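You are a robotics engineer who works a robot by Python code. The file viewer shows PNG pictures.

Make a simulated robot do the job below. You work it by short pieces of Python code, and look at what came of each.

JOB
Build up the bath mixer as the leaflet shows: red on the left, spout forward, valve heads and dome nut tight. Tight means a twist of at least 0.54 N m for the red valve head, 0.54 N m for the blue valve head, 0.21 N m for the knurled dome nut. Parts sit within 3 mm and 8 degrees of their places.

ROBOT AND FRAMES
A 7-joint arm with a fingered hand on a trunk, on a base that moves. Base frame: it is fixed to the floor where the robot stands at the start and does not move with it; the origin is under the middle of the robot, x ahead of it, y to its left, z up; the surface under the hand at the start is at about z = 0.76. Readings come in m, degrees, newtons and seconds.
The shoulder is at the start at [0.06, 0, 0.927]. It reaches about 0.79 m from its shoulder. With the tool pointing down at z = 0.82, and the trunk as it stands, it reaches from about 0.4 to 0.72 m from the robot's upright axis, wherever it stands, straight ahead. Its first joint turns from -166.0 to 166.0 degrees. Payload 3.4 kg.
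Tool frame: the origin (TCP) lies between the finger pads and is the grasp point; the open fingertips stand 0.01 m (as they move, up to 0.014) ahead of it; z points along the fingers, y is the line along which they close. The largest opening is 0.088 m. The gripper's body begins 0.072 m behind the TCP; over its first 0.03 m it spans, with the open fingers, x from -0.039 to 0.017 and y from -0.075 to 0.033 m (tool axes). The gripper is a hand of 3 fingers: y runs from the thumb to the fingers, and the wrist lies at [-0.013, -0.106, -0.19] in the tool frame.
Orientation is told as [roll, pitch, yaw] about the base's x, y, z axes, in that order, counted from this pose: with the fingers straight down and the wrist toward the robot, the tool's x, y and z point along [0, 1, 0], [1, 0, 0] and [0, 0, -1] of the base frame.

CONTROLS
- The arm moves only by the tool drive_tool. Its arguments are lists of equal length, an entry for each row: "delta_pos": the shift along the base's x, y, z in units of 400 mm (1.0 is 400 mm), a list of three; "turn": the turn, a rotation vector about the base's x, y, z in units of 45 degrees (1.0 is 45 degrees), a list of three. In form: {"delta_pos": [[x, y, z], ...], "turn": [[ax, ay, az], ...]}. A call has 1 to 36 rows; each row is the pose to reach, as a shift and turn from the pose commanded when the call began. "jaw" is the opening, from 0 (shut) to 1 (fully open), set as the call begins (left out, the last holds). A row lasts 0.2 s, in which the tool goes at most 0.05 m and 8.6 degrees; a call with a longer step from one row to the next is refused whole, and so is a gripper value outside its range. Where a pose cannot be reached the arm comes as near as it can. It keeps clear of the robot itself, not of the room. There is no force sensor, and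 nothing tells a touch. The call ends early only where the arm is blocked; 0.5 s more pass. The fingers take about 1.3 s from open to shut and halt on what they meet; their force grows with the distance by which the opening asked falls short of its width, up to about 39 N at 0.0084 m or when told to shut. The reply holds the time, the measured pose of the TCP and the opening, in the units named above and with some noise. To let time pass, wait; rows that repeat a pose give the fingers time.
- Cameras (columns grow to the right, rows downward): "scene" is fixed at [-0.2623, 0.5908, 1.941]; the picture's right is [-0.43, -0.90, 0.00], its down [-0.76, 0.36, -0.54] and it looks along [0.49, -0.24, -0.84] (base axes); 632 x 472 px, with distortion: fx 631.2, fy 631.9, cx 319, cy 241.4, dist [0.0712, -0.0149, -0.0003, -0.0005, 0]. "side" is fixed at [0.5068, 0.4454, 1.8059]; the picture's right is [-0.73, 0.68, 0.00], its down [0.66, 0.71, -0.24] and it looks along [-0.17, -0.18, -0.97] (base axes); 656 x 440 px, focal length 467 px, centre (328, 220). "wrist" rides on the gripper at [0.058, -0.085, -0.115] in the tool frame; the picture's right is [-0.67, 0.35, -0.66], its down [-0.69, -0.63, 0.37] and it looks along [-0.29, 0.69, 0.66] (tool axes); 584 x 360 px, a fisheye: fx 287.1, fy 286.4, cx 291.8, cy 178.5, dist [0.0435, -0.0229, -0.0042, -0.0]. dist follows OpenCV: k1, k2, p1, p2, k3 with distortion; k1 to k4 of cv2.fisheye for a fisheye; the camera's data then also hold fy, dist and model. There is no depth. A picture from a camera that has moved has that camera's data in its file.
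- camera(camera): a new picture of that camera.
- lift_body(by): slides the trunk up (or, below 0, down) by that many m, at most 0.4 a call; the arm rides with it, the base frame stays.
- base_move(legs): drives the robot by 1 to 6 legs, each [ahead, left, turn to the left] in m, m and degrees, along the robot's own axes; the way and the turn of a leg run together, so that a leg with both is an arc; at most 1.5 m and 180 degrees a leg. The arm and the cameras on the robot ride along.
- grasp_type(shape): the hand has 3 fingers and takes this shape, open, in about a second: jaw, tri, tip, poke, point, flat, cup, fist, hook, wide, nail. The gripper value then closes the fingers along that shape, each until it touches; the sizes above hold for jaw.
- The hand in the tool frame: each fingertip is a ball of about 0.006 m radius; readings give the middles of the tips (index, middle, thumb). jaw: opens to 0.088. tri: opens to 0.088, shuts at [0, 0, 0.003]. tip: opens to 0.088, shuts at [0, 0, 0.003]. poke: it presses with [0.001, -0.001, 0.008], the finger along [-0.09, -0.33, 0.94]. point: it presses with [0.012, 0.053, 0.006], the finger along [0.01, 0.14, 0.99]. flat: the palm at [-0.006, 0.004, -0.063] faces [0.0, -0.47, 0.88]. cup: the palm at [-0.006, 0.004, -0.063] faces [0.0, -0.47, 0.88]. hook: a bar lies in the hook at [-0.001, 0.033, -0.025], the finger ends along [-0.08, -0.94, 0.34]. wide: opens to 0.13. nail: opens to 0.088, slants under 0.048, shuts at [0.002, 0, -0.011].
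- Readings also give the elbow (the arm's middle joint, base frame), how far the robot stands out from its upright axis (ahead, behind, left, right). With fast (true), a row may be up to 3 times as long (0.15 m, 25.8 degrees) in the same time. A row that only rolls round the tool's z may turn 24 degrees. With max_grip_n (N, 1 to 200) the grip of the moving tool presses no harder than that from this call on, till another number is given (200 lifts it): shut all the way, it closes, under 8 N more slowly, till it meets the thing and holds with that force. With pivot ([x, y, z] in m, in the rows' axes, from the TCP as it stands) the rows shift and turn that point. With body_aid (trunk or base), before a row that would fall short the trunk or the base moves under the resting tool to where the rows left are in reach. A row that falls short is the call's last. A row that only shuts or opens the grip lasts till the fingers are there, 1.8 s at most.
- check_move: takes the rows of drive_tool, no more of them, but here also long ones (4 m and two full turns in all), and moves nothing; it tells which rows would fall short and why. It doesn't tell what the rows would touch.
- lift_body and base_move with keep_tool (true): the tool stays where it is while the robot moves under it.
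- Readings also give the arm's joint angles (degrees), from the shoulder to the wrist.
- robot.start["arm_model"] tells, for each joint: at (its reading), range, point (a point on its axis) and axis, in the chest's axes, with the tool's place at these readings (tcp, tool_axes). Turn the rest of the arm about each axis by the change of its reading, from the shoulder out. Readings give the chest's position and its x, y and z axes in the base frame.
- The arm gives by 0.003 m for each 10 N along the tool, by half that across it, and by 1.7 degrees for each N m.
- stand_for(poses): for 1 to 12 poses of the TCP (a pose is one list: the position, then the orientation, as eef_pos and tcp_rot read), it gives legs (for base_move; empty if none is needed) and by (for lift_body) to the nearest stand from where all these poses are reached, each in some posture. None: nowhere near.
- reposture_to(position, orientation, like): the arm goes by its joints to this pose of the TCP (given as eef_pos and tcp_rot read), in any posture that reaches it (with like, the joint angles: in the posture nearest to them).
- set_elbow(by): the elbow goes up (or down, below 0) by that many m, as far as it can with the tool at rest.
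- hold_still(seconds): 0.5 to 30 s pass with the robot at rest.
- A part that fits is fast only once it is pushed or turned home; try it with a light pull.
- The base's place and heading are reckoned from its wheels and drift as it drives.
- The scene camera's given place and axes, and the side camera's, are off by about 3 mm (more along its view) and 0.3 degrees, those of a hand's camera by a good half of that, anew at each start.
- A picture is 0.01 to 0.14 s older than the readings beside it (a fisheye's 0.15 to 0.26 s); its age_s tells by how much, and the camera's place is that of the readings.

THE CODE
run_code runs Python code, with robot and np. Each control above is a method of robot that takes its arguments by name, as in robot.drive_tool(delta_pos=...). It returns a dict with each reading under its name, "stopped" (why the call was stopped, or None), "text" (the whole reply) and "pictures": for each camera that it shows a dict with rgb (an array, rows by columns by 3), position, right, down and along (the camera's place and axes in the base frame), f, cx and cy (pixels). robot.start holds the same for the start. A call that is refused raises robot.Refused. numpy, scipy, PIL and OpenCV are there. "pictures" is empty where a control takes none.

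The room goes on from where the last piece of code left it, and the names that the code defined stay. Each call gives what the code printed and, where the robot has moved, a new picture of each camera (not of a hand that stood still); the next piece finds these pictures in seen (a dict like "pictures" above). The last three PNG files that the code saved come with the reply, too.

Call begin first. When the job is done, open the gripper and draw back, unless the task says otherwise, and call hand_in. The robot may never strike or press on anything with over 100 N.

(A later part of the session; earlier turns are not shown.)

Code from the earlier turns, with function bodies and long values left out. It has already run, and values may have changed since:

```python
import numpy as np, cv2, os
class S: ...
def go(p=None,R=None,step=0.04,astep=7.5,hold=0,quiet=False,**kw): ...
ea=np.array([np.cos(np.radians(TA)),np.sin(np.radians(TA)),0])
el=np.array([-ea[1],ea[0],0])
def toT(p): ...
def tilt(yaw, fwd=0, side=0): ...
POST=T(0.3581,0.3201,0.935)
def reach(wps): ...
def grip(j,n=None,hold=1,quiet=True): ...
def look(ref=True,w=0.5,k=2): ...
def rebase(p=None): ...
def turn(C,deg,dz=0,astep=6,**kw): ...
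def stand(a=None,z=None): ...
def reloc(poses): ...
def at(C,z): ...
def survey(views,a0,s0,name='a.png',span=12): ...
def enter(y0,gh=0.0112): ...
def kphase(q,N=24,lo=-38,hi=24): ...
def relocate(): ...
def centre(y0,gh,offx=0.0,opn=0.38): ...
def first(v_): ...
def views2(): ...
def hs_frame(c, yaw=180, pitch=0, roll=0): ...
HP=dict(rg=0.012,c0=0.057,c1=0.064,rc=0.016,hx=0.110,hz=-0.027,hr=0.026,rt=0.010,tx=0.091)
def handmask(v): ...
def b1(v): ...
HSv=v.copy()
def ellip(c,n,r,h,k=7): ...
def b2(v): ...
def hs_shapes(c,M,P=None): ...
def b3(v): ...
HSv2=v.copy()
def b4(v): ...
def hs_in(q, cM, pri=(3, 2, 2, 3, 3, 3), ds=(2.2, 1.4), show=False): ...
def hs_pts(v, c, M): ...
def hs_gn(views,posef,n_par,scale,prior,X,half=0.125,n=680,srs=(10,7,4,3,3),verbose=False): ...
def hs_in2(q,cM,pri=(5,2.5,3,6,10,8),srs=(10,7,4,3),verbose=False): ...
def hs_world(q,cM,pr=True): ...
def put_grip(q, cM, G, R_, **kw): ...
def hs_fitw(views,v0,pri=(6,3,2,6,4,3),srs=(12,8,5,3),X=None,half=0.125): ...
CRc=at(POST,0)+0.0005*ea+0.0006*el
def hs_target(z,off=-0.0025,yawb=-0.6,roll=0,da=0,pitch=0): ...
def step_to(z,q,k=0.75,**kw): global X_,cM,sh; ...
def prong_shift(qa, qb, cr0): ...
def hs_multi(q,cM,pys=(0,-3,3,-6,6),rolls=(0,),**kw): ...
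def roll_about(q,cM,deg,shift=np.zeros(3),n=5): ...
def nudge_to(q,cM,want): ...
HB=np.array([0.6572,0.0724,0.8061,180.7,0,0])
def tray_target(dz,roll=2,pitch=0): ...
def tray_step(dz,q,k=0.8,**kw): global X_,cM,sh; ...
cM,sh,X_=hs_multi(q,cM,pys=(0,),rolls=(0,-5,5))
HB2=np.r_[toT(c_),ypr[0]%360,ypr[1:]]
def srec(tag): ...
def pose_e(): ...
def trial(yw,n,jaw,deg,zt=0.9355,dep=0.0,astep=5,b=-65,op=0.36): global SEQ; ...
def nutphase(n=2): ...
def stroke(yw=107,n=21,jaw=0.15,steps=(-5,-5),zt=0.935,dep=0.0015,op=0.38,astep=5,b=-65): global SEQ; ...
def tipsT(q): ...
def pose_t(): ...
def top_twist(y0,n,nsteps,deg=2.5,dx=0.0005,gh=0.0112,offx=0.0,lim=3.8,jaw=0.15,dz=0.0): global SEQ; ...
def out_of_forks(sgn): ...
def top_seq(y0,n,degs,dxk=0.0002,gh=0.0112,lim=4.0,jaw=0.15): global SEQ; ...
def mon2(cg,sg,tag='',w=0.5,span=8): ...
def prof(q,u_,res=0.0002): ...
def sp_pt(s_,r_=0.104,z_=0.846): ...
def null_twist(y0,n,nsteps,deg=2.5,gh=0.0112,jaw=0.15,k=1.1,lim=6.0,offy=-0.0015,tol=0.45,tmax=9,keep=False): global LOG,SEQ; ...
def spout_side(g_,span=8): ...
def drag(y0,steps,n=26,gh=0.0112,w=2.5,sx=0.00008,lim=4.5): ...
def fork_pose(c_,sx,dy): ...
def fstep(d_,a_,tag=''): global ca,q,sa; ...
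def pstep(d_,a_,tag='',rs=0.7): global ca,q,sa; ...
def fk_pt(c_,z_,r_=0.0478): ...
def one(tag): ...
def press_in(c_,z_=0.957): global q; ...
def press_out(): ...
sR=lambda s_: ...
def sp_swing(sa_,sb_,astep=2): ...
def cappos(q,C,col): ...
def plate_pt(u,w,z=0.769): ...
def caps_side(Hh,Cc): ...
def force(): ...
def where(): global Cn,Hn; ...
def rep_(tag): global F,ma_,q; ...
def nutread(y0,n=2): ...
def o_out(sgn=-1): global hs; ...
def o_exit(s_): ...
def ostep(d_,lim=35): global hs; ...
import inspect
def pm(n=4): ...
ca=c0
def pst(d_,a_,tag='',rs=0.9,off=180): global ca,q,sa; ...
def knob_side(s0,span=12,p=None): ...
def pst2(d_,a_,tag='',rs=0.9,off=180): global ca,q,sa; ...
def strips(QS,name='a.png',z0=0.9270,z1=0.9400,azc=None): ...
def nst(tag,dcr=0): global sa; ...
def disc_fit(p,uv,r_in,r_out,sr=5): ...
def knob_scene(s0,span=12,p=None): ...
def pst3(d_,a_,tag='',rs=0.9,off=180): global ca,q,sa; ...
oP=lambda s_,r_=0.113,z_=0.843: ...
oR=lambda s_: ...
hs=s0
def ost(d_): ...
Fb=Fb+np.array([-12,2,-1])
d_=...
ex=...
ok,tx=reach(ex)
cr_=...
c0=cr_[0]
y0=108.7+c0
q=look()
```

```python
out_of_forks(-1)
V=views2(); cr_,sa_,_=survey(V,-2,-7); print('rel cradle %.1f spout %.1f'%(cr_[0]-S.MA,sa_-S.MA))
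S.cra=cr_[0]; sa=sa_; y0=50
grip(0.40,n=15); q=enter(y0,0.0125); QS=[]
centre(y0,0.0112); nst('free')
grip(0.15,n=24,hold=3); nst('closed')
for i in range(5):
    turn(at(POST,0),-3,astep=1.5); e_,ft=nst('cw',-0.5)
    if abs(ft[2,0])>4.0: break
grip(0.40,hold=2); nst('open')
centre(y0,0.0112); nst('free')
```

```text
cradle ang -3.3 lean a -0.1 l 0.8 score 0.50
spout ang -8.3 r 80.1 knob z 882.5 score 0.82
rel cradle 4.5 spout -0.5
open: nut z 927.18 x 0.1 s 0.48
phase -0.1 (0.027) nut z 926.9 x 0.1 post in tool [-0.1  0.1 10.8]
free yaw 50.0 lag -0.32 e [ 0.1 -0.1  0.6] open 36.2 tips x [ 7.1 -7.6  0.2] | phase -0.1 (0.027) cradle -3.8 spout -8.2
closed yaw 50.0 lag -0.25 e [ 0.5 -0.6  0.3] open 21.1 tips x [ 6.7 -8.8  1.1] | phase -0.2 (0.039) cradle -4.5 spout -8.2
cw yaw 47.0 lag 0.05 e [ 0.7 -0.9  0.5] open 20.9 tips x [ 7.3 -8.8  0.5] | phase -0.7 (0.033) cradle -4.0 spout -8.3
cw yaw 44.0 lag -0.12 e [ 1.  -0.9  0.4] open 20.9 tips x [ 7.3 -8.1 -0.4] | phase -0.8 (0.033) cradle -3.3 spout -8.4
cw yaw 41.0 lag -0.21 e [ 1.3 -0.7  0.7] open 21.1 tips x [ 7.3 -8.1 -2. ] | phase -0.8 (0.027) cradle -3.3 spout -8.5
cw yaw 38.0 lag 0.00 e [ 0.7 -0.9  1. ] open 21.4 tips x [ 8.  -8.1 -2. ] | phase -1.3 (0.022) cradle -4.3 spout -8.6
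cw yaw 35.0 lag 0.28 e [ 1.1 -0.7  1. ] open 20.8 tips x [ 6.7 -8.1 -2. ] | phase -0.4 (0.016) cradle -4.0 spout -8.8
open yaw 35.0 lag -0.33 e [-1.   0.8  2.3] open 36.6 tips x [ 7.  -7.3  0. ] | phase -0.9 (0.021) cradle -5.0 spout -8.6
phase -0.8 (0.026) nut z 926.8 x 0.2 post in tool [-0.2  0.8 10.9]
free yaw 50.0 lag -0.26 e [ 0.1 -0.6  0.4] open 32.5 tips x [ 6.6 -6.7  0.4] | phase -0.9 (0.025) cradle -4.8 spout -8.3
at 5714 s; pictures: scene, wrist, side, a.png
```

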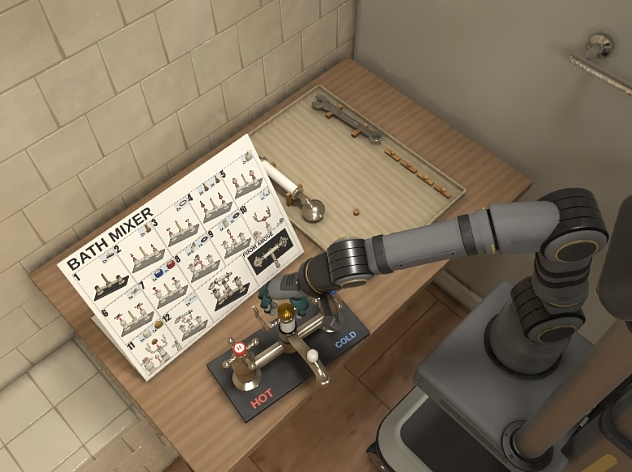

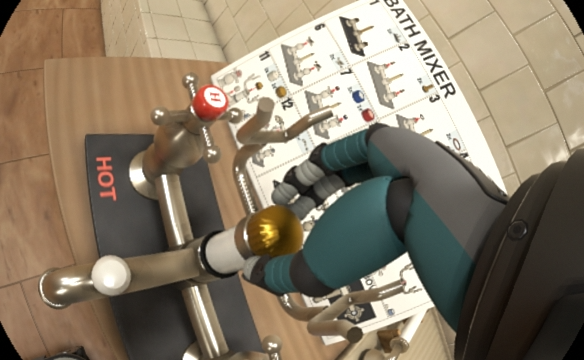

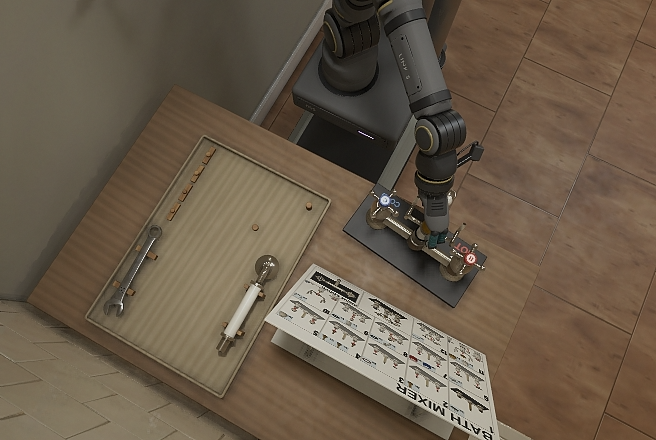

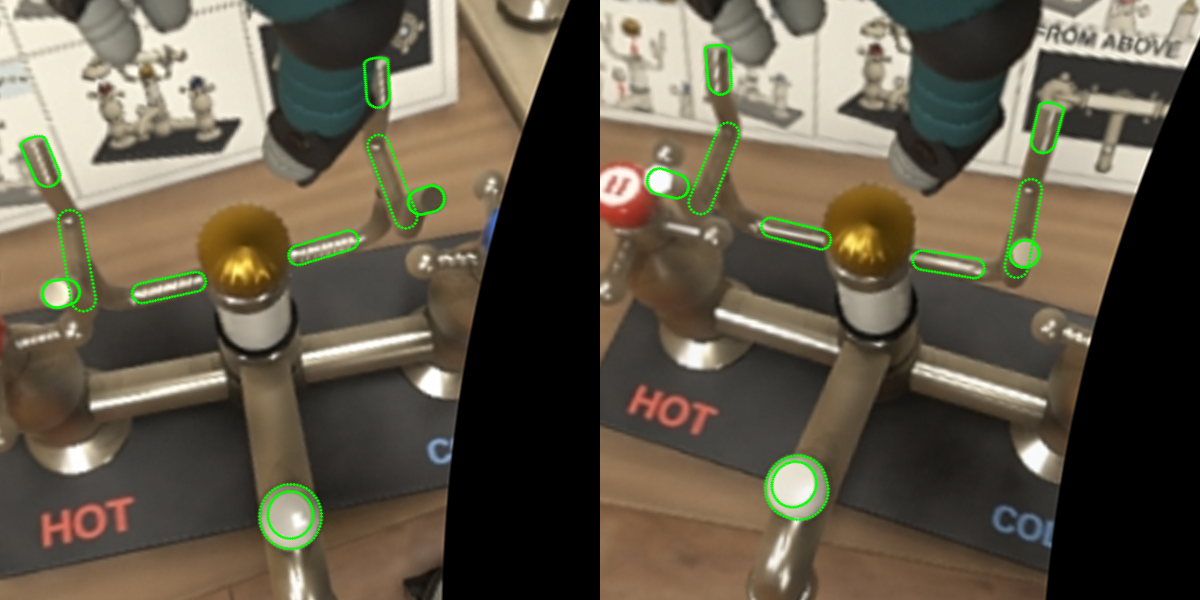

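```python
go(at(POST,0.975),S.R,step=0.015,quiet=True); go(at(POST,1.018),S.R,step=0.02,quiet=True)
c0=-4.3; y0=108.7+c0
grip(0.96,n=200)
go(at(POST,1.010),tilt(70),quiet=True); q=look(); rebase(q)
go(at(POST,1.005),tilt(y0),quiet=True)
go(at(POST,0.972),tilt(y0),step=0.01,quiet=True)
sa=-7; pst3(0,1,'in',off=0); k0=np.mean([knob_scene(-7,6)[0] for _ in range(3)]); print(k0)
go(at(POST,0.972)+tilt(y0)@np.array([0.003,0,0]),tilt(y0-3.0),quiet=True); pst3(0,1,'off',off=3)
for i in range(6):
    k_=np.mean([knob_scene(-7,6)[0] for _ in range(2)])
    if S.last['stopped'] or k_<k0-0.9: break
    ft=pst3(-0.8,0.8,'cw',rs=0.3,off=4)
print(k_)
```

```text
in yaw 104.4 lm 34 rot [ 0.32 -0.13  0.16] e [-0.2  0.   1. ] z 971.0 | cradle -5.0 (0.49) spout side -9.0 (0.44) scene -6.8 (0.87) phase -0.9 (0.026) | tips x [ 6.4 -7.7  0.7] y [ 46.4  47.5 -48.5] 
-6.75
off yaw 101.4 lm 34 rot [ 0.42 -0.14  0.06] e [-0.4  1.1  0.7] z 971.3 | cradle -2.5 (0.47) spout side -10.5 (0.26) scene -6.8 (0.87) phase -1.5 (0.027) | tips x [ 6.4 -7.7  0.7] y [ 46.4  47.5 -48.5] 
cw yaw 100.6 lm 35 rot [ 0.42 -0.21 -0.24] e [-0.1  0.4  0.1] z 971.9 | cradle -5.1 (0.48) spout side -8.7 (0.24) scene -6.7 (0.87) phase -1.1 (0.025) | tips x [ 6.4 -7.7  0.7] y [ 46.4  47.5 -48.5] 
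cw yaw 99.8 lm 36 rot [ 0.42 -0.26 -0.12] e [-0.2  0.4  0.6] z 971.4 | cradle -5.1 (0.52) spout side -8.5 (0.23) scene -6.7 (0.86) phase -1.5 (0.024) | tips x [ 6.4 -7.7 -0.9] y [ 46.4  47.5 -48. ] 
cw yaw 99.0 lm 32 rot [ 0.29 -0.02 -0.04] e [-0.4  0.1  0.7] z 971.3 | cradle -5.9 (0.52) spout side -8.7 (0.27) scene -6.7 (0.86) phase -2.0 (0.024) | tips x [ 6.4 -7.7 -0.9] y [ 46.4  47.5 -48. ] 
cw yaw 98.2 lm 33 rot [ 0.33 -0.07 -0.09] e [-0.2 -0.4  0.5] z 971.5 | cradle -6.7 (0.52) spout side -8.7 (0.28) scene -6.7 (0.85) phase -1.8 (0.025) | tips x [ 6.4 -7.  -0.9] y [ 46.4  47.9 -48. ] 
cw yaw 97.4 lm 31 rot [ 0.41 -0.17 -0.17] e [-0.3 -0.2  0.7] z 971.3 | cradle -6.5 (0.53) spout side -8.5 (0.26) scene -6.7 (0.84) phase -2.0 (0.027) | tips x [ 6.4 -6.4 -0.9] y [ 46.4  48.2 -48. ] 
cw yaw 96.6 lm 32 rot [ 0.42 -0.24 -0.12] e [-0.3 -0.2  0.9] z 971.1 | cradle -7.1 (0.53) spout side -8.7 (0.24) scene -6.7 (0.84) phase -1.9 (0.024) | tips x [ 6.4 -6.4 -0.9] y [ 46.4  48.2 -48. ] 
-6.5
at 5731 s; pictures: scene, wrist, side
```

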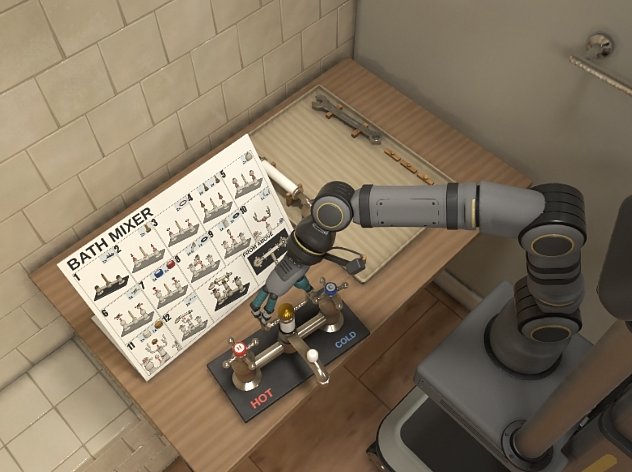

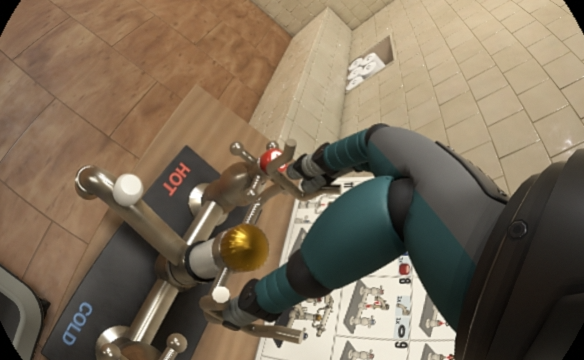

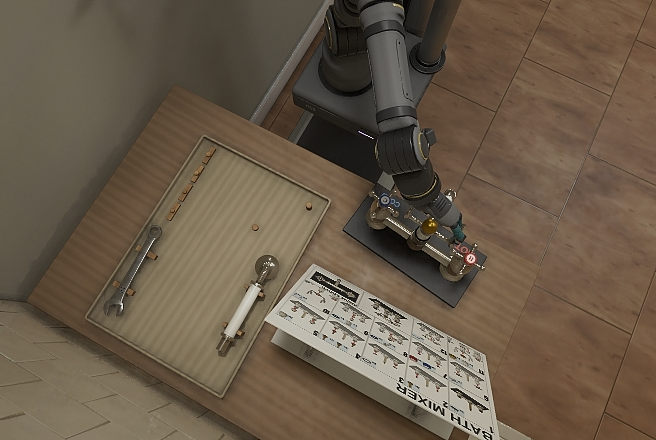

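```python
out_of_forks(-1)
V=views2(); cr_,sa_,_=survey(V,-6.5,-8); print('rel cradle %.1f spout %.1f'%(cr_[0]-S.MA,sa_-S.MA))
S.cra=cr_[0]; sa=sa_; y0=48
grip(0.40,n=15); q=enter(y0,0.0125); QS=[]
centre(y0,0.0112); nst('free'); nst('free')
grip(0.15,n=26,hold=3); nst('closed')
for i in range(5):
    turn(at(POST,0),-2.8,astep=1.4); e_,ft=nst('cw',0)
    if abs(ft[2,0])>4.0: break
e1,_=nst('hold')
grip(0.40,hold=2); e2,_=nst('open'); e3,_=nst('open')
print('twist ≈ %.2f N m'%(((e_[0]+e1[0])-(e2[0]+e3[0]))/2/1.7))
centre(y0,0.0112); nst('free')
```

```text
cradle ang -6.6 lean a -0.0 l 0.8 score 0.51
spout ang -8.3 r 79.7 knob z 882.0 score 0.81
rel cradle 1.2 spout -0.5
open: nut z 926.82 x 0.2 s 0.51
phase -1.5 (0.027) nut z 927.0 x 0.2 post in tool [-0.6  0.6 11.4]
free yaw 48.0 lag -0.12 e [0.2 0.6 0.3] open 35.6 tips x [ 7.2 -6.6  0.4] | phase -1.5 (0.027) cradle -7.9 spout -8.2
free yaw 48.0 lag -0.12 e [0.2 0.6 0.3] open 35.6 tips x [ 7.2 -6.6  0.4] | phase -1.5 (0.027) cradle -7.9 spout -8.2
closed yaw 48.0 lag -0.17 e [ 0.4 -0.1  0.5] open 21.4 tips x [ 8.  -6.5  1.2] | phase -2.2 (0.038) cradle -8.1 spout -8.2
cw yaw 45.2 lag 0.01 e [0.6 0.  0.5] open 20.6 tips x [ 9.1 -6.5 -0.5] | phase -2.6 (0.028) cradle -7.9 spout -8.3
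cw yaw 42.4 lag 0.35 e [1.4 0.1 0.3] open 20.8 tips x [ 7.  -6.5  0. ] | phase -3.6 (0.017) cradle -6.6 spout -8.3
cw yaw 39.6 lag 0.35 e [2.  0.1 0.5] open 20.7 tips x [ 6.6 -5.9 -2.6] | phase -1.4 (0.004) cradle -6.9 spout -8.4
cw yaw 36.8 lag 0.34 e [1.7 0.1 0.5] open 20.6 tips x [ 7.3 -8.3 -2.6] | phase 0.3 (0.014) cradle -6.9 spout -8.4
cw yaw 34.0 lag 0.73 e [1.3 0.  0.6] open 20.4 tips x [ 7.3 -7.5 -1.2] | phase 0.4 (0.029) cradle -6.9 spout -8.5
hold yaw 34.0 lag 0.74 e [1.4 0.  0.6] open 20.4 tips x [ 7.3 -7.5 -1.2] | phase 0.3 (0.030) cradle -6.9 spout -8.5
open yaw 34.0 lag 0.03 e [-0.2  1.3  0. ] open 36.4 tips x [ 6.6 -8.1  0. ] | phase -1.4 (0.027) cradle -7.1 spout -8.5
open yaw 34.0 lag 0.03 e [-0.2  1.3 -0. ] open 36.4 tips x [ 6.6 -8.1  0. ] | phase -1.5 (0.028) cradle -7.1 spout -8.5
twist ≈ 0.42 N m
phase -1.4 (0.021) nut z 927.2 x 0.2 post in tool [-0.1  0.7 11.3]
free yaw 48.0 lag 0.39 e [-0.4 -0.   0.3] open 36.4 tips x [ 6.6 -8.1  0. ] | phase -1.4 (0.020) cradle -7.6 spout -8.2
at 5764 s; pictures: scene, wrist, side, a.png
```

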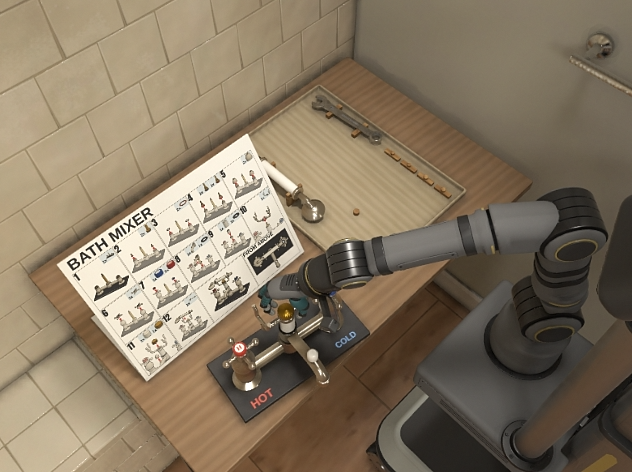

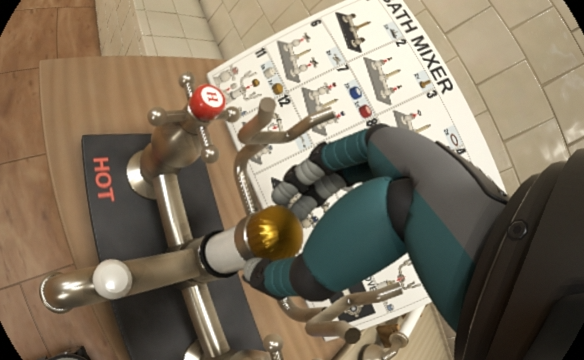

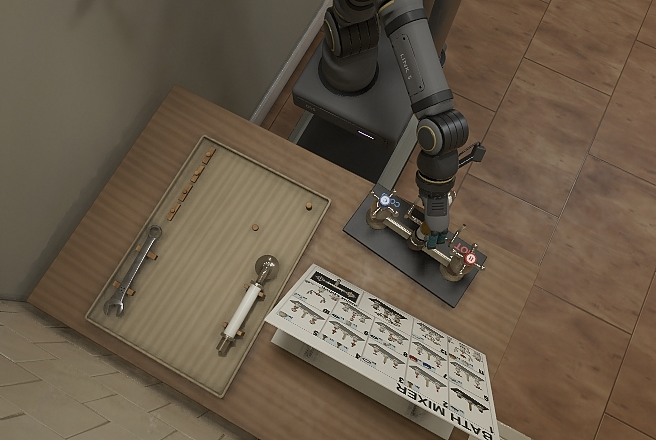

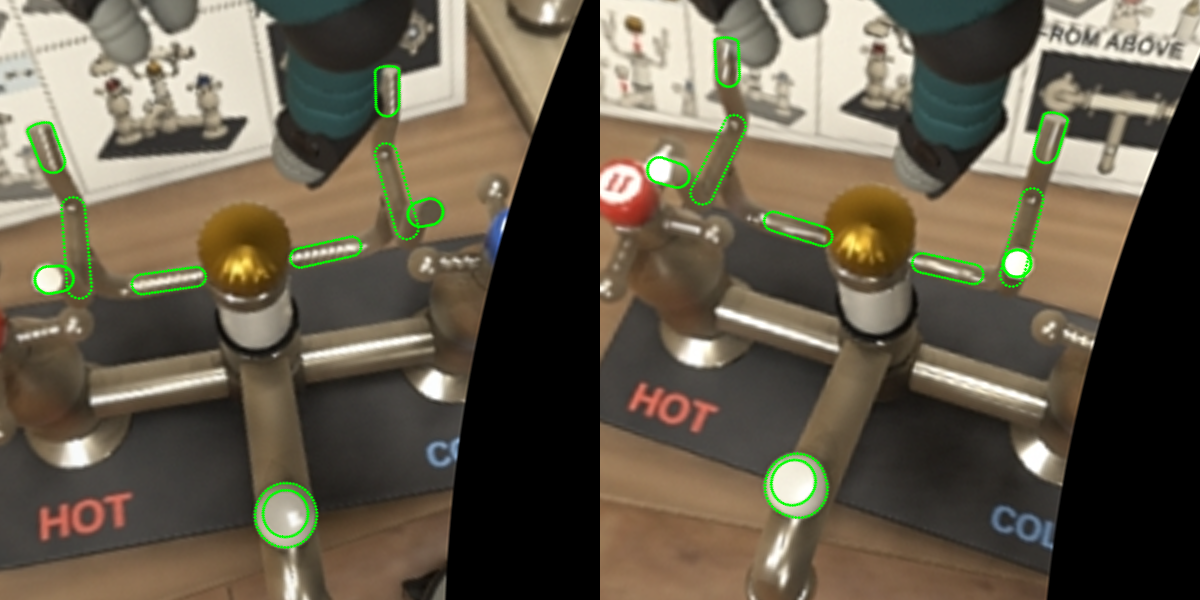

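```python
go(at(POST,0.975),S.R,step=0.015,quiet=True); go(at(POST,1.018),S.R,step=0.02,quiet=True); go(at(POST,1.05),tilt(45),quiet=True)
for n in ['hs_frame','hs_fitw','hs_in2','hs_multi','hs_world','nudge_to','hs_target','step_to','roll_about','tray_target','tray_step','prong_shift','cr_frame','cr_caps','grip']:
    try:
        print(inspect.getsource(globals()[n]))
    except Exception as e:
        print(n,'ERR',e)
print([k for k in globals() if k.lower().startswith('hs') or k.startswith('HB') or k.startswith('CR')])
print({k:v for k,v in vars(S).items() if k not in ('last','pic')})
```

```text
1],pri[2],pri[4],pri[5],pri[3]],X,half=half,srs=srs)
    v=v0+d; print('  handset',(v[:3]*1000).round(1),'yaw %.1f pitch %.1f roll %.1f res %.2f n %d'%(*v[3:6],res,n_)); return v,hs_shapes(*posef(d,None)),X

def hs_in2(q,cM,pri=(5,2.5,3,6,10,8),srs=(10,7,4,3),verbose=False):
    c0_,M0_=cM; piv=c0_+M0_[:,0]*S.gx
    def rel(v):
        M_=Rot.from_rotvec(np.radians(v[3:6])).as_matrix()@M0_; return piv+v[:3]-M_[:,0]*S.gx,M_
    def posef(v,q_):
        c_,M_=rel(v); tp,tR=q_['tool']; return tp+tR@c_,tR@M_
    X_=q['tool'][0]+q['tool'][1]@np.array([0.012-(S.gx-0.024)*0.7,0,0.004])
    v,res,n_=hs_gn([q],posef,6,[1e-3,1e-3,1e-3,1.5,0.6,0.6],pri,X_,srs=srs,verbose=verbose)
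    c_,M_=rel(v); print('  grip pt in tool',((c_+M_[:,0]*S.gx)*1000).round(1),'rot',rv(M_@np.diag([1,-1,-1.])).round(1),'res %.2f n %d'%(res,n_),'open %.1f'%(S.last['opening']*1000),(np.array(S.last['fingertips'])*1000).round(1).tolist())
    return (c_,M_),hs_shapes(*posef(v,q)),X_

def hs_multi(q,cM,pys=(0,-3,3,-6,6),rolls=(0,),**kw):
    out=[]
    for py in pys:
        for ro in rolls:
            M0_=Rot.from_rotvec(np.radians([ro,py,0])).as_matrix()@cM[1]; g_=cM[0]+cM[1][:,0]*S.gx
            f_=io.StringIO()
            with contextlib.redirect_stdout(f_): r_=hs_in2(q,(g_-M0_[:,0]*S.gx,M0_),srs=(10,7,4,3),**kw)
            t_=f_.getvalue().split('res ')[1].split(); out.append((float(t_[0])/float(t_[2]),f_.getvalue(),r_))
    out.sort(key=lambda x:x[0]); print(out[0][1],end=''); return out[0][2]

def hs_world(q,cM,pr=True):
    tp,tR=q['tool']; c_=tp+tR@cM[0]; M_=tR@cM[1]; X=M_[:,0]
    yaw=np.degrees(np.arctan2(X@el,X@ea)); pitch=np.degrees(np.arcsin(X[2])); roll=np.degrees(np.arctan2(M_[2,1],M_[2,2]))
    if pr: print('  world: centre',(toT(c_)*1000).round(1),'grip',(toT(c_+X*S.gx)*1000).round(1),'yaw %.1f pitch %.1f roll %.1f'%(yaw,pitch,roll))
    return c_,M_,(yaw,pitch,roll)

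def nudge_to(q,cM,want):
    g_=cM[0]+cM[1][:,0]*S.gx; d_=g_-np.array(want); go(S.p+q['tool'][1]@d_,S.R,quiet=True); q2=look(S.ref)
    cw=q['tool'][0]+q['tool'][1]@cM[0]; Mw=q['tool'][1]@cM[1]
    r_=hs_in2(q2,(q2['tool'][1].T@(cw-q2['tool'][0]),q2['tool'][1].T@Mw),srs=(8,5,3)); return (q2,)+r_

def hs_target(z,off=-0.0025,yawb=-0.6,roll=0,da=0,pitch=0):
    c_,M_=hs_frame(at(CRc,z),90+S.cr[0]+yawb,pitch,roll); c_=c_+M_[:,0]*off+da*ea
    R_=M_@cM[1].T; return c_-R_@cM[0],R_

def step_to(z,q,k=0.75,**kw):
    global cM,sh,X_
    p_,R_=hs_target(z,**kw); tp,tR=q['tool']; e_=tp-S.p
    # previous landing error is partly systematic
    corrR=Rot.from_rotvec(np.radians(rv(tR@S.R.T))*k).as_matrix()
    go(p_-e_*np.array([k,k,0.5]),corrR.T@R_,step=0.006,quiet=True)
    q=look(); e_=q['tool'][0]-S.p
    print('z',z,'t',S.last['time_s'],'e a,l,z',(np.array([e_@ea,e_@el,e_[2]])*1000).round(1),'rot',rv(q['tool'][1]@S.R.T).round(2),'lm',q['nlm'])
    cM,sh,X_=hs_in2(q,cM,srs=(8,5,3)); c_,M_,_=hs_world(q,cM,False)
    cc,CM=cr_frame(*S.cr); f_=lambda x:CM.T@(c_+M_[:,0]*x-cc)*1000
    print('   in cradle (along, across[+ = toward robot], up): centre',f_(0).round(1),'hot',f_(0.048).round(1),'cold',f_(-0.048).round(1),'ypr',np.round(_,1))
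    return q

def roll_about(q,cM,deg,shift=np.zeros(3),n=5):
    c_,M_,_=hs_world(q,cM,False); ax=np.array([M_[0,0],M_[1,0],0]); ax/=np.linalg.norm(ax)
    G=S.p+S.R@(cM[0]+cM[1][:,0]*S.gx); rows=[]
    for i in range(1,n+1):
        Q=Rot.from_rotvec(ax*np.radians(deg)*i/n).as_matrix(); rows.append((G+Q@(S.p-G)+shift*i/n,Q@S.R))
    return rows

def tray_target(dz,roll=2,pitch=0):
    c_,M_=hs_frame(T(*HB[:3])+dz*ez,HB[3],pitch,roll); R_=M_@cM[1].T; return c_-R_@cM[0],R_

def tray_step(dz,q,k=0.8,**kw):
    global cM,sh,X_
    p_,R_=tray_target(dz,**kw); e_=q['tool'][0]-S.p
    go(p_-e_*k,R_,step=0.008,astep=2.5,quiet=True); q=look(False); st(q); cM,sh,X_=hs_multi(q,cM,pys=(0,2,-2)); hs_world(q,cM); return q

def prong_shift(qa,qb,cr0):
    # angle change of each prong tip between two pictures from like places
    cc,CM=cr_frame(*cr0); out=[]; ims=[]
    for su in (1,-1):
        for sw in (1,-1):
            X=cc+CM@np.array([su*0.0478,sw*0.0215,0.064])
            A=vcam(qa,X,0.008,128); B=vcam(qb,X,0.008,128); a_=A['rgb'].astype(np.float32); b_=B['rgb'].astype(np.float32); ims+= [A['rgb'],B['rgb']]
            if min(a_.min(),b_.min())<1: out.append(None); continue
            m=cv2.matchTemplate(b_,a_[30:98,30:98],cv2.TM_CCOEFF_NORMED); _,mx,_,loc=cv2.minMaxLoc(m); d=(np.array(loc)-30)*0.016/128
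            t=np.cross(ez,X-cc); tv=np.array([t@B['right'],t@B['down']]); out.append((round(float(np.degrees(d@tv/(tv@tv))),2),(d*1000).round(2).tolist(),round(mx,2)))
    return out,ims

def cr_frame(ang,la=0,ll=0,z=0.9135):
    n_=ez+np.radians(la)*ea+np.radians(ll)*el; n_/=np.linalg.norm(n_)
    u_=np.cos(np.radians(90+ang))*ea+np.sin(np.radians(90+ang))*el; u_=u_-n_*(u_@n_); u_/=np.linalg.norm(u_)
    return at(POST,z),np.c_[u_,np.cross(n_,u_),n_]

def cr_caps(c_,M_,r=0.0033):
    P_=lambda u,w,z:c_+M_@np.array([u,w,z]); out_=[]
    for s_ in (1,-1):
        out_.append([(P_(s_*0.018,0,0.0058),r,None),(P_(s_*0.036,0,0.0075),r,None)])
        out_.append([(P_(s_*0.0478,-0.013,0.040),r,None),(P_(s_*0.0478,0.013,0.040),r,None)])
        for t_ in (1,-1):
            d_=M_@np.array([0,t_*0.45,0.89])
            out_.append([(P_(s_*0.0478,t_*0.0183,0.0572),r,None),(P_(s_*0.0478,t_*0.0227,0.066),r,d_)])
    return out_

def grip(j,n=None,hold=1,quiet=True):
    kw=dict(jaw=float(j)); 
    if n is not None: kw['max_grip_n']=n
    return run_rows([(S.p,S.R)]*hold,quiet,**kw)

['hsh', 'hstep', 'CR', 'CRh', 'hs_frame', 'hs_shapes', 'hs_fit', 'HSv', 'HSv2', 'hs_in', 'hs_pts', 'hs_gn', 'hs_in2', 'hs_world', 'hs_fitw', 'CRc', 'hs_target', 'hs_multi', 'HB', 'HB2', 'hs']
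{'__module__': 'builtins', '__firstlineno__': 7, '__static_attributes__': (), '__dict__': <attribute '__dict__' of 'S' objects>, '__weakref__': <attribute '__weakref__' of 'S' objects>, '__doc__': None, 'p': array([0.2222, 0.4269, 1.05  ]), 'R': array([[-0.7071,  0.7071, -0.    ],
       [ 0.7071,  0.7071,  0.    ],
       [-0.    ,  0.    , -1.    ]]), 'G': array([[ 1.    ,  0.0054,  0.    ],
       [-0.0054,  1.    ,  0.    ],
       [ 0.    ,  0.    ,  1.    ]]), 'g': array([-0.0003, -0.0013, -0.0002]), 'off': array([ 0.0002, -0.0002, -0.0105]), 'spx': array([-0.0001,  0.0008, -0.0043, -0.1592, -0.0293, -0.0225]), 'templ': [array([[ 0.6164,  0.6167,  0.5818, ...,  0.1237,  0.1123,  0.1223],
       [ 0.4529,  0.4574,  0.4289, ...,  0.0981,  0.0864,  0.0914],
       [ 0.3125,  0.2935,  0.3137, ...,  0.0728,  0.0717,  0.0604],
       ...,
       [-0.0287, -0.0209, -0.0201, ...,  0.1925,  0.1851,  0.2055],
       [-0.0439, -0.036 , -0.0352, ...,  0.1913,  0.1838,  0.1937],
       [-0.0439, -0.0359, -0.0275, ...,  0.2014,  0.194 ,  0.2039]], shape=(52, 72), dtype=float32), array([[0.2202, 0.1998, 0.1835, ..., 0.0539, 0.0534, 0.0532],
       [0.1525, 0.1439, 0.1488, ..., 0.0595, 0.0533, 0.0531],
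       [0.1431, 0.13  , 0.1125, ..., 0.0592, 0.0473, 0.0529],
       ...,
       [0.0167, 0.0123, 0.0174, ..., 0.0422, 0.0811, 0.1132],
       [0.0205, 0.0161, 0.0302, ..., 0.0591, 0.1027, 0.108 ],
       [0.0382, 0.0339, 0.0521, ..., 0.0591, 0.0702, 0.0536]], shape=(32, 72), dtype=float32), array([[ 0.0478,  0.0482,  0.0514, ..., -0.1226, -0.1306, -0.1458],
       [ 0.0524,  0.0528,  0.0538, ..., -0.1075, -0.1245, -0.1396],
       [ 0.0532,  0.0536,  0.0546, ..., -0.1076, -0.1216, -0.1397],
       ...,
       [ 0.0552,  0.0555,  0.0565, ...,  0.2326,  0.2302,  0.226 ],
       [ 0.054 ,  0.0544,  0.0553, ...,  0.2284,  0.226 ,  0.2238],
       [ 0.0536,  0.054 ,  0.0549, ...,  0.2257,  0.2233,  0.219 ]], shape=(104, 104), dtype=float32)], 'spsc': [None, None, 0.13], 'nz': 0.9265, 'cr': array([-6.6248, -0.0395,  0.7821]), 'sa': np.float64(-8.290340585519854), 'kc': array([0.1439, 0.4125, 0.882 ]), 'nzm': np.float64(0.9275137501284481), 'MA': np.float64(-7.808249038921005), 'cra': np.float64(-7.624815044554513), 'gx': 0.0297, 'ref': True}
at 5766 s; pictures: scene, wrist, side
```

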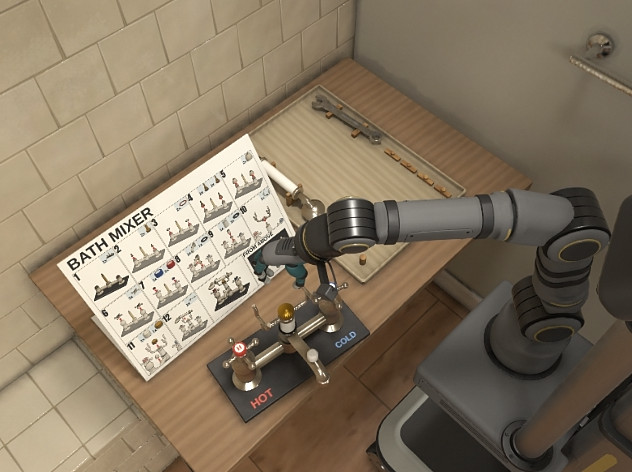

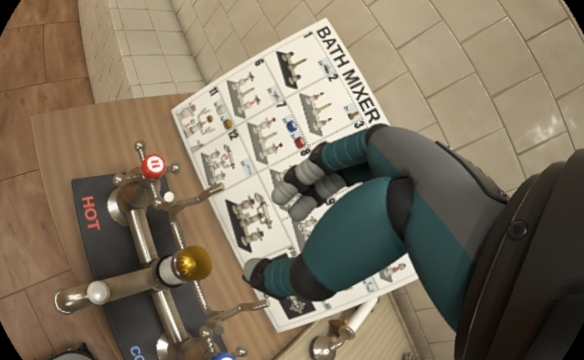

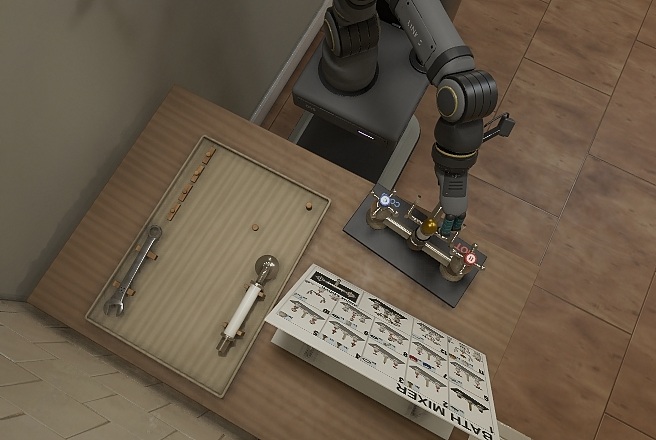

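```python
print(HB,HB2,CRc,toT(CRc),HSv,HSv2); print(cM)
```

```text
[  0.6572   0.0724   0.8061 180.7      0.       0.    ] [  0.6563   0.0742   0.8061 180.5584   0.133   12.8114] [0.2204 0.4146 0.    ] [0.3417 0.322  0.    ] [  0.6534   0.0722   0.8062 180.0686  -0.2303   0.1059  -0.0232   0.0268  -7.5105] [  0.6534   0.0722   0.8061 180.1478  -0.1739  -7.9599   0.1059  -0.0239   0.0121   0.0155   0.0032]
(array([-0.0299,  0.0006,  0.002 ]), array([[ 0.9967, -0.0364, -0.0731],
       [-0.0032, -0.9115,  0.4112],
       [-0.0816, -0.4096, -0.9086]]))
at 5766 s; pictures: none, as the robot has not moved
```

```python
import linecache,re
ks=sorted([k for k in linecache.cache if re.fullmatch(r'code\d+',k)],key=lambda k:int(k[4:]))
src={k:''.join(linecache.cache[k][2]) for k in ks}
print([(k,re.findall(r"shape\('(\w+)'",s)) for k,s in src.items() if re.search(r"shape\('",s)][-12:])
hk=[k for k,s in src.items() if 'hs_' in s or 'step_to' in s or 'tray_step' in s]; print(hk)
print(HP)
```

```text
[('code215', ['tri']), ('code264', ['poke']), ('code266', ['tri']), ('code348', ['tip']), ('code357', ['tri']), ('code363', ['tip']), ('code365', ['tri']), ('code381', ['tri']), ('code398', ['tri']), ('code453', ['tri']), ('code458', ['tri']), ('code460', ['tri'])]
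['code408', 'code409', 'code410', 'code412', 'code414', 'code415', 'code416', 'code417', 'code418', 'code419', 'code420', 'code421', 'code422', 'code424', 'code425', 'code426', 'code427', 'code428', 'code429', 'code430', 'code431', 'code432', 'code433', 'code434', 'code435', 'code437', 'code439', 'code440', 'code441', 'code442', 'code443', 'code444', 'code445', 'code446', 'code447', 'code448', 'code449', 'code607', 'code608', 'code609']
{'rg': 0.012, 'c0': 0.0573, 'c1': 0.0637, 'rc': 0.0156, 'hx': np.float64(0.1059227003915607), 'hz': np.float64(-0.02393585202260671), 'hr': 0.0268, 'rt': 0.009, 'tx': 0.091, 'hh': 0.0115}
at 5766 s; pictures: none, as the robot has not moved
```

```python
for k in ['code419','code420','code421','code422','code423','code424','code425','code426','code427','code428','code429','code430','code431','code432','code433','code434','code435','code436','code437']:
    s=src.get(k,''); s=re.sub(r'def .*\n((    .*)?\n)+','<def>\n',s); print('#',k); print(s[:1100])
```

```text
# code419
for k in range(3):
    q=look(False,w=2.5); cM,sh,X_=hs_in(q,cM,ds=(1.8,1.3)); print((np.array(S.last['fingertips'])*1000).round(1).tolist())
sheet([gam(ov2(q,sh,[],X_,0.12,800),0.8)],1,'a.png')
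# code420
cM_keep=cM
best=None
for dx,dz_,py,yw in [(0,0,0,0),(-3,-4,-1,0),(-5,-5,-2,2),(-3,-4,-3,-3)]:
    M0_=Rot.from_rotvec(np.radians([0,py,yw])).as_matrix()@cM_keep[1]; g_=cM_keep[0]+cM_keep[1][:,0]*0.024+np.array([dx,dz_*0.9,dz_])*1e-3
    r_=hs_in(q,(g_-M0_[:,0]*0.024,M0_),pri=(6,3,3,6,6,6),ds=(3.5,2.2,1.4))
    best=(best or [])+[r_]
sheet([gam(ov2(q,r_[1],[],r_[2],0.125,700),0.8) for r_ in best],2,'a.png')
# code421
<def>
<def>
<def>
S.gx=0.024
t0=time.time(); cM,sh,X_=hs_in2(q,best[1][0],srs=(14,10,7,4,3),verbose=True); print(time.time()-t0)
sheet([gam(ov2(q,sh,[],X_,0.125,900),0.8)],1,'a.png')
# code422
<def>
c_,M_,ypr=hs_world(q,cM)
R1=tilt(108.85,0); gt=hc+hM[:,0]*S.gx
print(reach([(S.p,R1)])[0])
<def>
put_grip(q,cM,gt+0.003*ez,R1,astep=2.5,step=0.002)
q=look(False); st(q); cM,sh,X_=hs_in2(q,cM,srs=(16,12,7,4,3)); c_,M_,ypr=hs_world(q,cM)
sheet([gam(ov2(q,sh,[],X_,0.125,900),0.8)],1,'a.png')
# code423
print(inspect.getsource(guard))

# code424
globals()['best']=_KEEP['best']; guard()
gt=hc+hM[:,0]*S.gx+0.004*ea
for dz_ in (0.0055,0.003,0.001):
    put_grip(q,cM,gt+dz_*ez,S.R,step=0.002,k=1.0)
    q=look(False); st(q)
    # predicted levelling
    cands_=[]
    for py in (0,3,6):
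        M0_=Rot.from_rotvec(np.radians([0,py,0])).as_matrix()@cM[1]; g_=cM[0]+cM[1][:,0]*S.gx
        import io,contextlib
        f_=io.StringIO()
        with contextlib.redirect_stdout(f_): r_=hs_in2(q,(g_-M0_[:,0]*S.gx,M0_),srs=(12,8,5,3))
        cands_.append((float(f_.getvalue().split('res ')[1].split()[0]),f_.getvalue(),r_))
    cands_.sort(key=lambda x:x[0]); print(cands_[0][1],end=''); cM,sh,X_=cands_[0][2]; c_,M_,ypr=hs_world(q,cM)
sheet([gam(ov2(q,sh,[],X_,0.125,900),0.8)],1,'a.png')
# code425
grip(0.45,hold=4); q=look(False,w=1.0); st(q); rebase(q)
<def>
hv,sh,X_=hs_fitw([q],[0.658,0.0725,0.8062,180.5,0,0])
q2=look(False,w=2.0); hv,sh,X_=hs_fitw([q2],hv)
sheet([gam(ov2(q2,sh,[],X_,0.125,900),0.8)],1,'a.png')
# code426
hc,hM=hs_frame(T(*hv[:3]),*hv[3:6]); S.gx=0.0295
Rg=tilt(108.7+hv[3]-180,3); Pg=hc+hM[:,0]*S.gx-Rg@np.array([0,0,0.0013])
q=servo(Pg,Rg,n=3,ref=False,step=0.003,tol=0.0006,astep=2.5)
hv,sh,X_=hs_fitw([q],hv); hc,hM=hs_frame(T(*hv[:3]),*hv[3:6])
cM=(q['tool'][1].T@(hc-q['tool'][0]),q['tool'][1].T@hM); print('grip pt in tool',((cM[0]+cM[1][:,0]*S.gx)*1000).round(1))
sheet([gam(ov2(q,sh,[],X_,0.125,900),0.8)],1,'a.png')
# code427
go(S.p+0.0011*ez,S.R,quiet=True); q=look(False); cM0=(q['tool'][1].T@(hc-q['tool'][0]),q['tool'][1].T@hM); cM,sh,X_=hs_in2(q,cM0,srs=(8,5,3))
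grip(0.19,n=18,hold=4); q=look(False); st(q)
M0_=Rot.from_rotvec(np.radians([5,-1,0])).as_matrix()@cM[1]; g_=cM[0]+cM[1][:,0]*S.gx
cM,sh,X_=hs_in2(q,(g_-M0_[:,0]*S.gx,M0_),srs=(12,8,5,3)); hs_world(q,cM)
go(S.p+0.005*ez,S.R,step=0.0025,quiet=True)
for k in range(3):
    q=look(False,w=[0.5,2,2][k]); print(S.last['time_s'],end=''); cM,sh,X_=hs_in2(q,cM,srs=(10,6,3))
hs_world(q,cM)
sheet([gam(ov2(q,sh,[],X_,0.125,900),0.8)],1,'a.png')
# code428
for k in range(3):
    q=look(False,w=2); print(S.last['time_s'],end=''); cM,sh,X_=hs_in2(q,cM,srs=(10,6,3))
hs_world(q,cM); st(q)
# code429
go(S.p+0.010*ez,S.R,step=0.004,quiet=True)
for k in range(2):
    q=look(False,w=[0.5,2][k]); print(S.last['time_s'],end=''); cM,sh,X_=hs_in2(q,cM,srs=(10,6,3))
hs_world(q,cM); st(q)
g_=cM[0]+cM[1][:,0]*S.gx
if g_[2]<0.0024:
    go(S.p+0.025*ez,S.R,step=0.008,quiet=True)
    for k in range(2):
        q=look(False,w=[0.5,1.5][k]); print(S.last['time_s'],end=''); cM,sh,X_=hs_in2(q,cM,srs=(10,6,3))
    hs_world(q,cM); st(q)
sheet([gam(ov2(q,sh,[],X_,0.125,900),0.8)],1,'a.png')
# code430
path=[(T(0.57,0.03,0.92),tilt(100,2.5)),(T(0.50,0.03,1.02),tilt(60,1.5)),(T(0.44,0.12,1.04),tilt(28,1))]
assert reach(path)[0]
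run_rows(rows_to(path,0.02,4.5),True)
q=look(); print(S.last['time_s'],q['nlm'],S.last['joint angles'],S.last['stopped']); cM,sh,X_=hs_in2(q,cM,srs=(10,6,3)); hs_world(q,cM); st(q)
sheet([gam(ov2(q,sh,[],X_,0.125,900),0.8)],1,'a.png')
# code431
CRc=at(POST,0)+0.0005*ea+0.0006*el
<def>
path=[hs_target(1.04),hs_target(1.0)]
print(reach(path)[0],[toT(p_[0]).round(4) for p_ in path],yawof(path[0][1]))
assert reach(path)[0]
run_rows(rows_to(path[:1],0.02,4.5),True); qa=look(); rebase(qa); cM,sh,X_=hs_in2(qa,cM,srs=(10,6,3)); hs_world(qa,cM)
go(*hs_target(1.0),step=0.012,quiet=True); q=look(); st(q); cM,sh,X_=hs_in2(q,cM,srs=(10,6,3)); hs_world(q,cM); print(S.last['joint angles'])
sheet([gam(ov2(q_,cr_caps(*cr_frame(*S.cr)),[],at(POST,0.975)+0.015*el,0.10,750),0.8) for q_ in (qa,q)],2,'a.png')
# code432
<def>
q=step_to(0.986,q,off=-0.003); q=step_to(0.978,q,off=-0.003)
sheet([gam(ov2(q,cr_caps(*cr_frame(*S.cr))+sh[:3],[],at(POST,0.97)+0.01*el,0.085,1000),0.8)],1,'a.png')
# code433
q=step_to(0.973,q,k=1.0,off=-0.0022,da=0.0002); q=step_to(0.9695,q,k=1.0,off=-0.0022,da=0.0002)
sheet([gam(ov2(q,cr_caps(*cr_frame(*S.cr))+sh[:3],[],at(POST,0.97)+0.01*el,0.085,1000),0.8)],1,'a.png')
# code434
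q=step_to(0.9675,q,k=1.0,off=-0.0004,da=0.0003)
print('cradle',cr_ang(q,S.cr[0],4))
sheet([gam(ov2(q,cr_caps(*cr_frame(*S.cr))+sh[:3],[],at(POST,0.97)+0.01*el,0.085,1000),0.8)],1,'a.png')
# code435
grip(0.40,hold=4); q=look(); st(q); print((np.array(S.last['fingertips'])*1000).round(1).tolist())
hv,sh,X_=hs_fitw([q],[0.3417,0.3215,0.9645,90,0,0],pri=(5,5,5,6,3,3),srs=(14,10,7,4,3))
sheet([gam(ov2(q,cr_caps(*cr_frame(*S.cr))+sh,[],at(POST,0.965)+0.025*el,0.12,1100),0.8)],1,'a.png')
# code436
rebase(q)
go(S.p+0.008*ez-0.002*el,S.R,step=0.004,quiet=True); go(at(S.p,1.02),S.R,step=0.012,quiet=True)
wps=[(at(POST,1.025)+0.03*el+0.02*ea,tilt(18)),(at(POST,1.025)+0.02*el,tilt(45)),(at(POST,1.025)+0.0*el+0.01*ea,tilt(75)),(at(POST,1.025)+0.04*el+0.02*ea,tilt(105)),(at(POST,1.025)-0.03*el+0.03*ea,tilt(40))]
r=reach(wps); print(r[0]); assert r[0]
FV=[]
for w_ in wps:
    go(*w_,quiet=True,step=0.025); FV.append(look(w=0.8)); print(FV[-1]['nlm'],S.last['joint angles'])
sheet([gam(vcam(q,at(POST,0.955)+0.02*el,0.125,520),0.8) for q in FV],3,'a.png')
# code437
hv,sh,X_=hs_fitw(FV,[0.3405,0.321,0.9655,91.5,0,2],pri=(5,5,5,6,3,3),srs=(12,9,6,4,3,3))
print('post',(toT(POST)*1000).round(1)[:2],'MA',round(S.MA,2))
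for q_ in FV: print('cr',np.round(cr_ang(q_,0,4),2))
cr2=fit_cradle(FV,0,3); sa2,kc_=fit_knob(FV[1:],-2.2,4)
sheet([gam(ov2(q,sh+cr_caps(*cr_frame(*cr2))[2:4]+cr_caps(*cr_frame(*cr2))[6:8],[],at(POST,0.958)+0.025*el,0.115,760),0.8) for q in (FV[0],FV[1],FV[3],FV[4])],2,'a.png')
at 5766 s; pictures: none, as the robot has not moved
```

```python
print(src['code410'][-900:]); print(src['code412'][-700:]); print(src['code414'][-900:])
go(at(POST,1.05)-0.07*ea,tilt(45),quiet=True)
stand(a=0.058)
reloc([(at(POST,1.04),tilt(45)),(at(POST,1.04),tilt(20)),(at(POST,1.04)+0.03*ea-0.05*el,tilt(30))])
qs=relocate()
v1,v2=views2(); cr_,sa_,_=survey([v1,v2],-7,-8.3,span=4); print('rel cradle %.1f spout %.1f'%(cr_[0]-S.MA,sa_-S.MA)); CR0=cr_.copy()
print(kphase(v1),kphase(v2),S.last['joint angles'])
```

```text
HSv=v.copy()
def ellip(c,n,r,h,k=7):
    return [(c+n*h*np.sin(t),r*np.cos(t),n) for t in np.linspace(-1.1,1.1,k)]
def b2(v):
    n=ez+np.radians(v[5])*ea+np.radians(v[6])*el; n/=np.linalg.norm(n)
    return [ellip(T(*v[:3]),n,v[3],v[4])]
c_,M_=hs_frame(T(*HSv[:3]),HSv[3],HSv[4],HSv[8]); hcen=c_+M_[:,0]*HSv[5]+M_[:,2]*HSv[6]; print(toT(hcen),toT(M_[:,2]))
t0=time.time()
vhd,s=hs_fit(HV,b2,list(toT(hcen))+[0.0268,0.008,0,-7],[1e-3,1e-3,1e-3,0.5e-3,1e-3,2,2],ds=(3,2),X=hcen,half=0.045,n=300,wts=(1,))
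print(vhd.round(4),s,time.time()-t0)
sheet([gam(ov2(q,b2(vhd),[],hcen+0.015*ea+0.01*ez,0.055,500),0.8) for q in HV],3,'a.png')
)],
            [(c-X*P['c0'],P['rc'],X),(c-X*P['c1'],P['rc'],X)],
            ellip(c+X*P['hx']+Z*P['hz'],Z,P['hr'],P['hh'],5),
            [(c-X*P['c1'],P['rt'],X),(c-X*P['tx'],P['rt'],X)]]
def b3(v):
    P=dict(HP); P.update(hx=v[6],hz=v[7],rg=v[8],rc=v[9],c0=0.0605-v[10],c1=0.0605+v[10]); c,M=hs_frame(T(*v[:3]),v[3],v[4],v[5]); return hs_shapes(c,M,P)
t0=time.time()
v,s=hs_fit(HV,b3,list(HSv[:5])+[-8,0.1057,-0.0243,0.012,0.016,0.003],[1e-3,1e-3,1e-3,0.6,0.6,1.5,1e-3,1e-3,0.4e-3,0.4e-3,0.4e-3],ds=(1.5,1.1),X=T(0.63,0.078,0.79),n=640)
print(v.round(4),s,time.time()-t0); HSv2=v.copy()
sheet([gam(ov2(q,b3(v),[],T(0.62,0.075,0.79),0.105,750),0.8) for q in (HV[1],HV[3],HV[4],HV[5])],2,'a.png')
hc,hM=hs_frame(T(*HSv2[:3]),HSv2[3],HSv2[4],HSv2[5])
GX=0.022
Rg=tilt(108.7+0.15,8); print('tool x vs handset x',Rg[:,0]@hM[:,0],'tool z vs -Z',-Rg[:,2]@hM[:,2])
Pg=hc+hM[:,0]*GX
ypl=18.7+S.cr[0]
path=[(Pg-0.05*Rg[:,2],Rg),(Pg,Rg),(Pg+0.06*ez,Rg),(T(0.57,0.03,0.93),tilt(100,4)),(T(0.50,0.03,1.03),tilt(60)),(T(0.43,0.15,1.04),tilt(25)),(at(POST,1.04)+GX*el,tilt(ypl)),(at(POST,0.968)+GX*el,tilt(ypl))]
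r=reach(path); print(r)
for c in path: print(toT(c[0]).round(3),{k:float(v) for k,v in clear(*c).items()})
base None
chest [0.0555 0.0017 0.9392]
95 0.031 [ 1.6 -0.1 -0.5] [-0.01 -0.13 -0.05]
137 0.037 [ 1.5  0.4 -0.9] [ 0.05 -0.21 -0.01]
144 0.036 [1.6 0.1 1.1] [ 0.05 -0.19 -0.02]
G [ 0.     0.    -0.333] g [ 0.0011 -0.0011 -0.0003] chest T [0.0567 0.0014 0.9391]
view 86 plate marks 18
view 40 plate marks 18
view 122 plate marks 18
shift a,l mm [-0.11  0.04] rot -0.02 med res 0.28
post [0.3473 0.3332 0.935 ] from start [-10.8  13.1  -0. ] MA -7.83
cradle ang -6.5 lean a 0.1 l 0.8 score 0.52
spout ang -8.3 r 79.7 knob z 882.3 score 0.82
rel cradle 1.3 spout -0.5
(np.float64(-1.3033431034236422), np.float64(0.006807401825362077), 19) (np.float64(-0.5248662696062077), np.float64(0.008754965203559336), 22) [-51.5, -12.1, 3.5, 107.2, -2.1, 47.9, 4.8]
at 5784 s; pictures: scene, wrist, side, a.png
```

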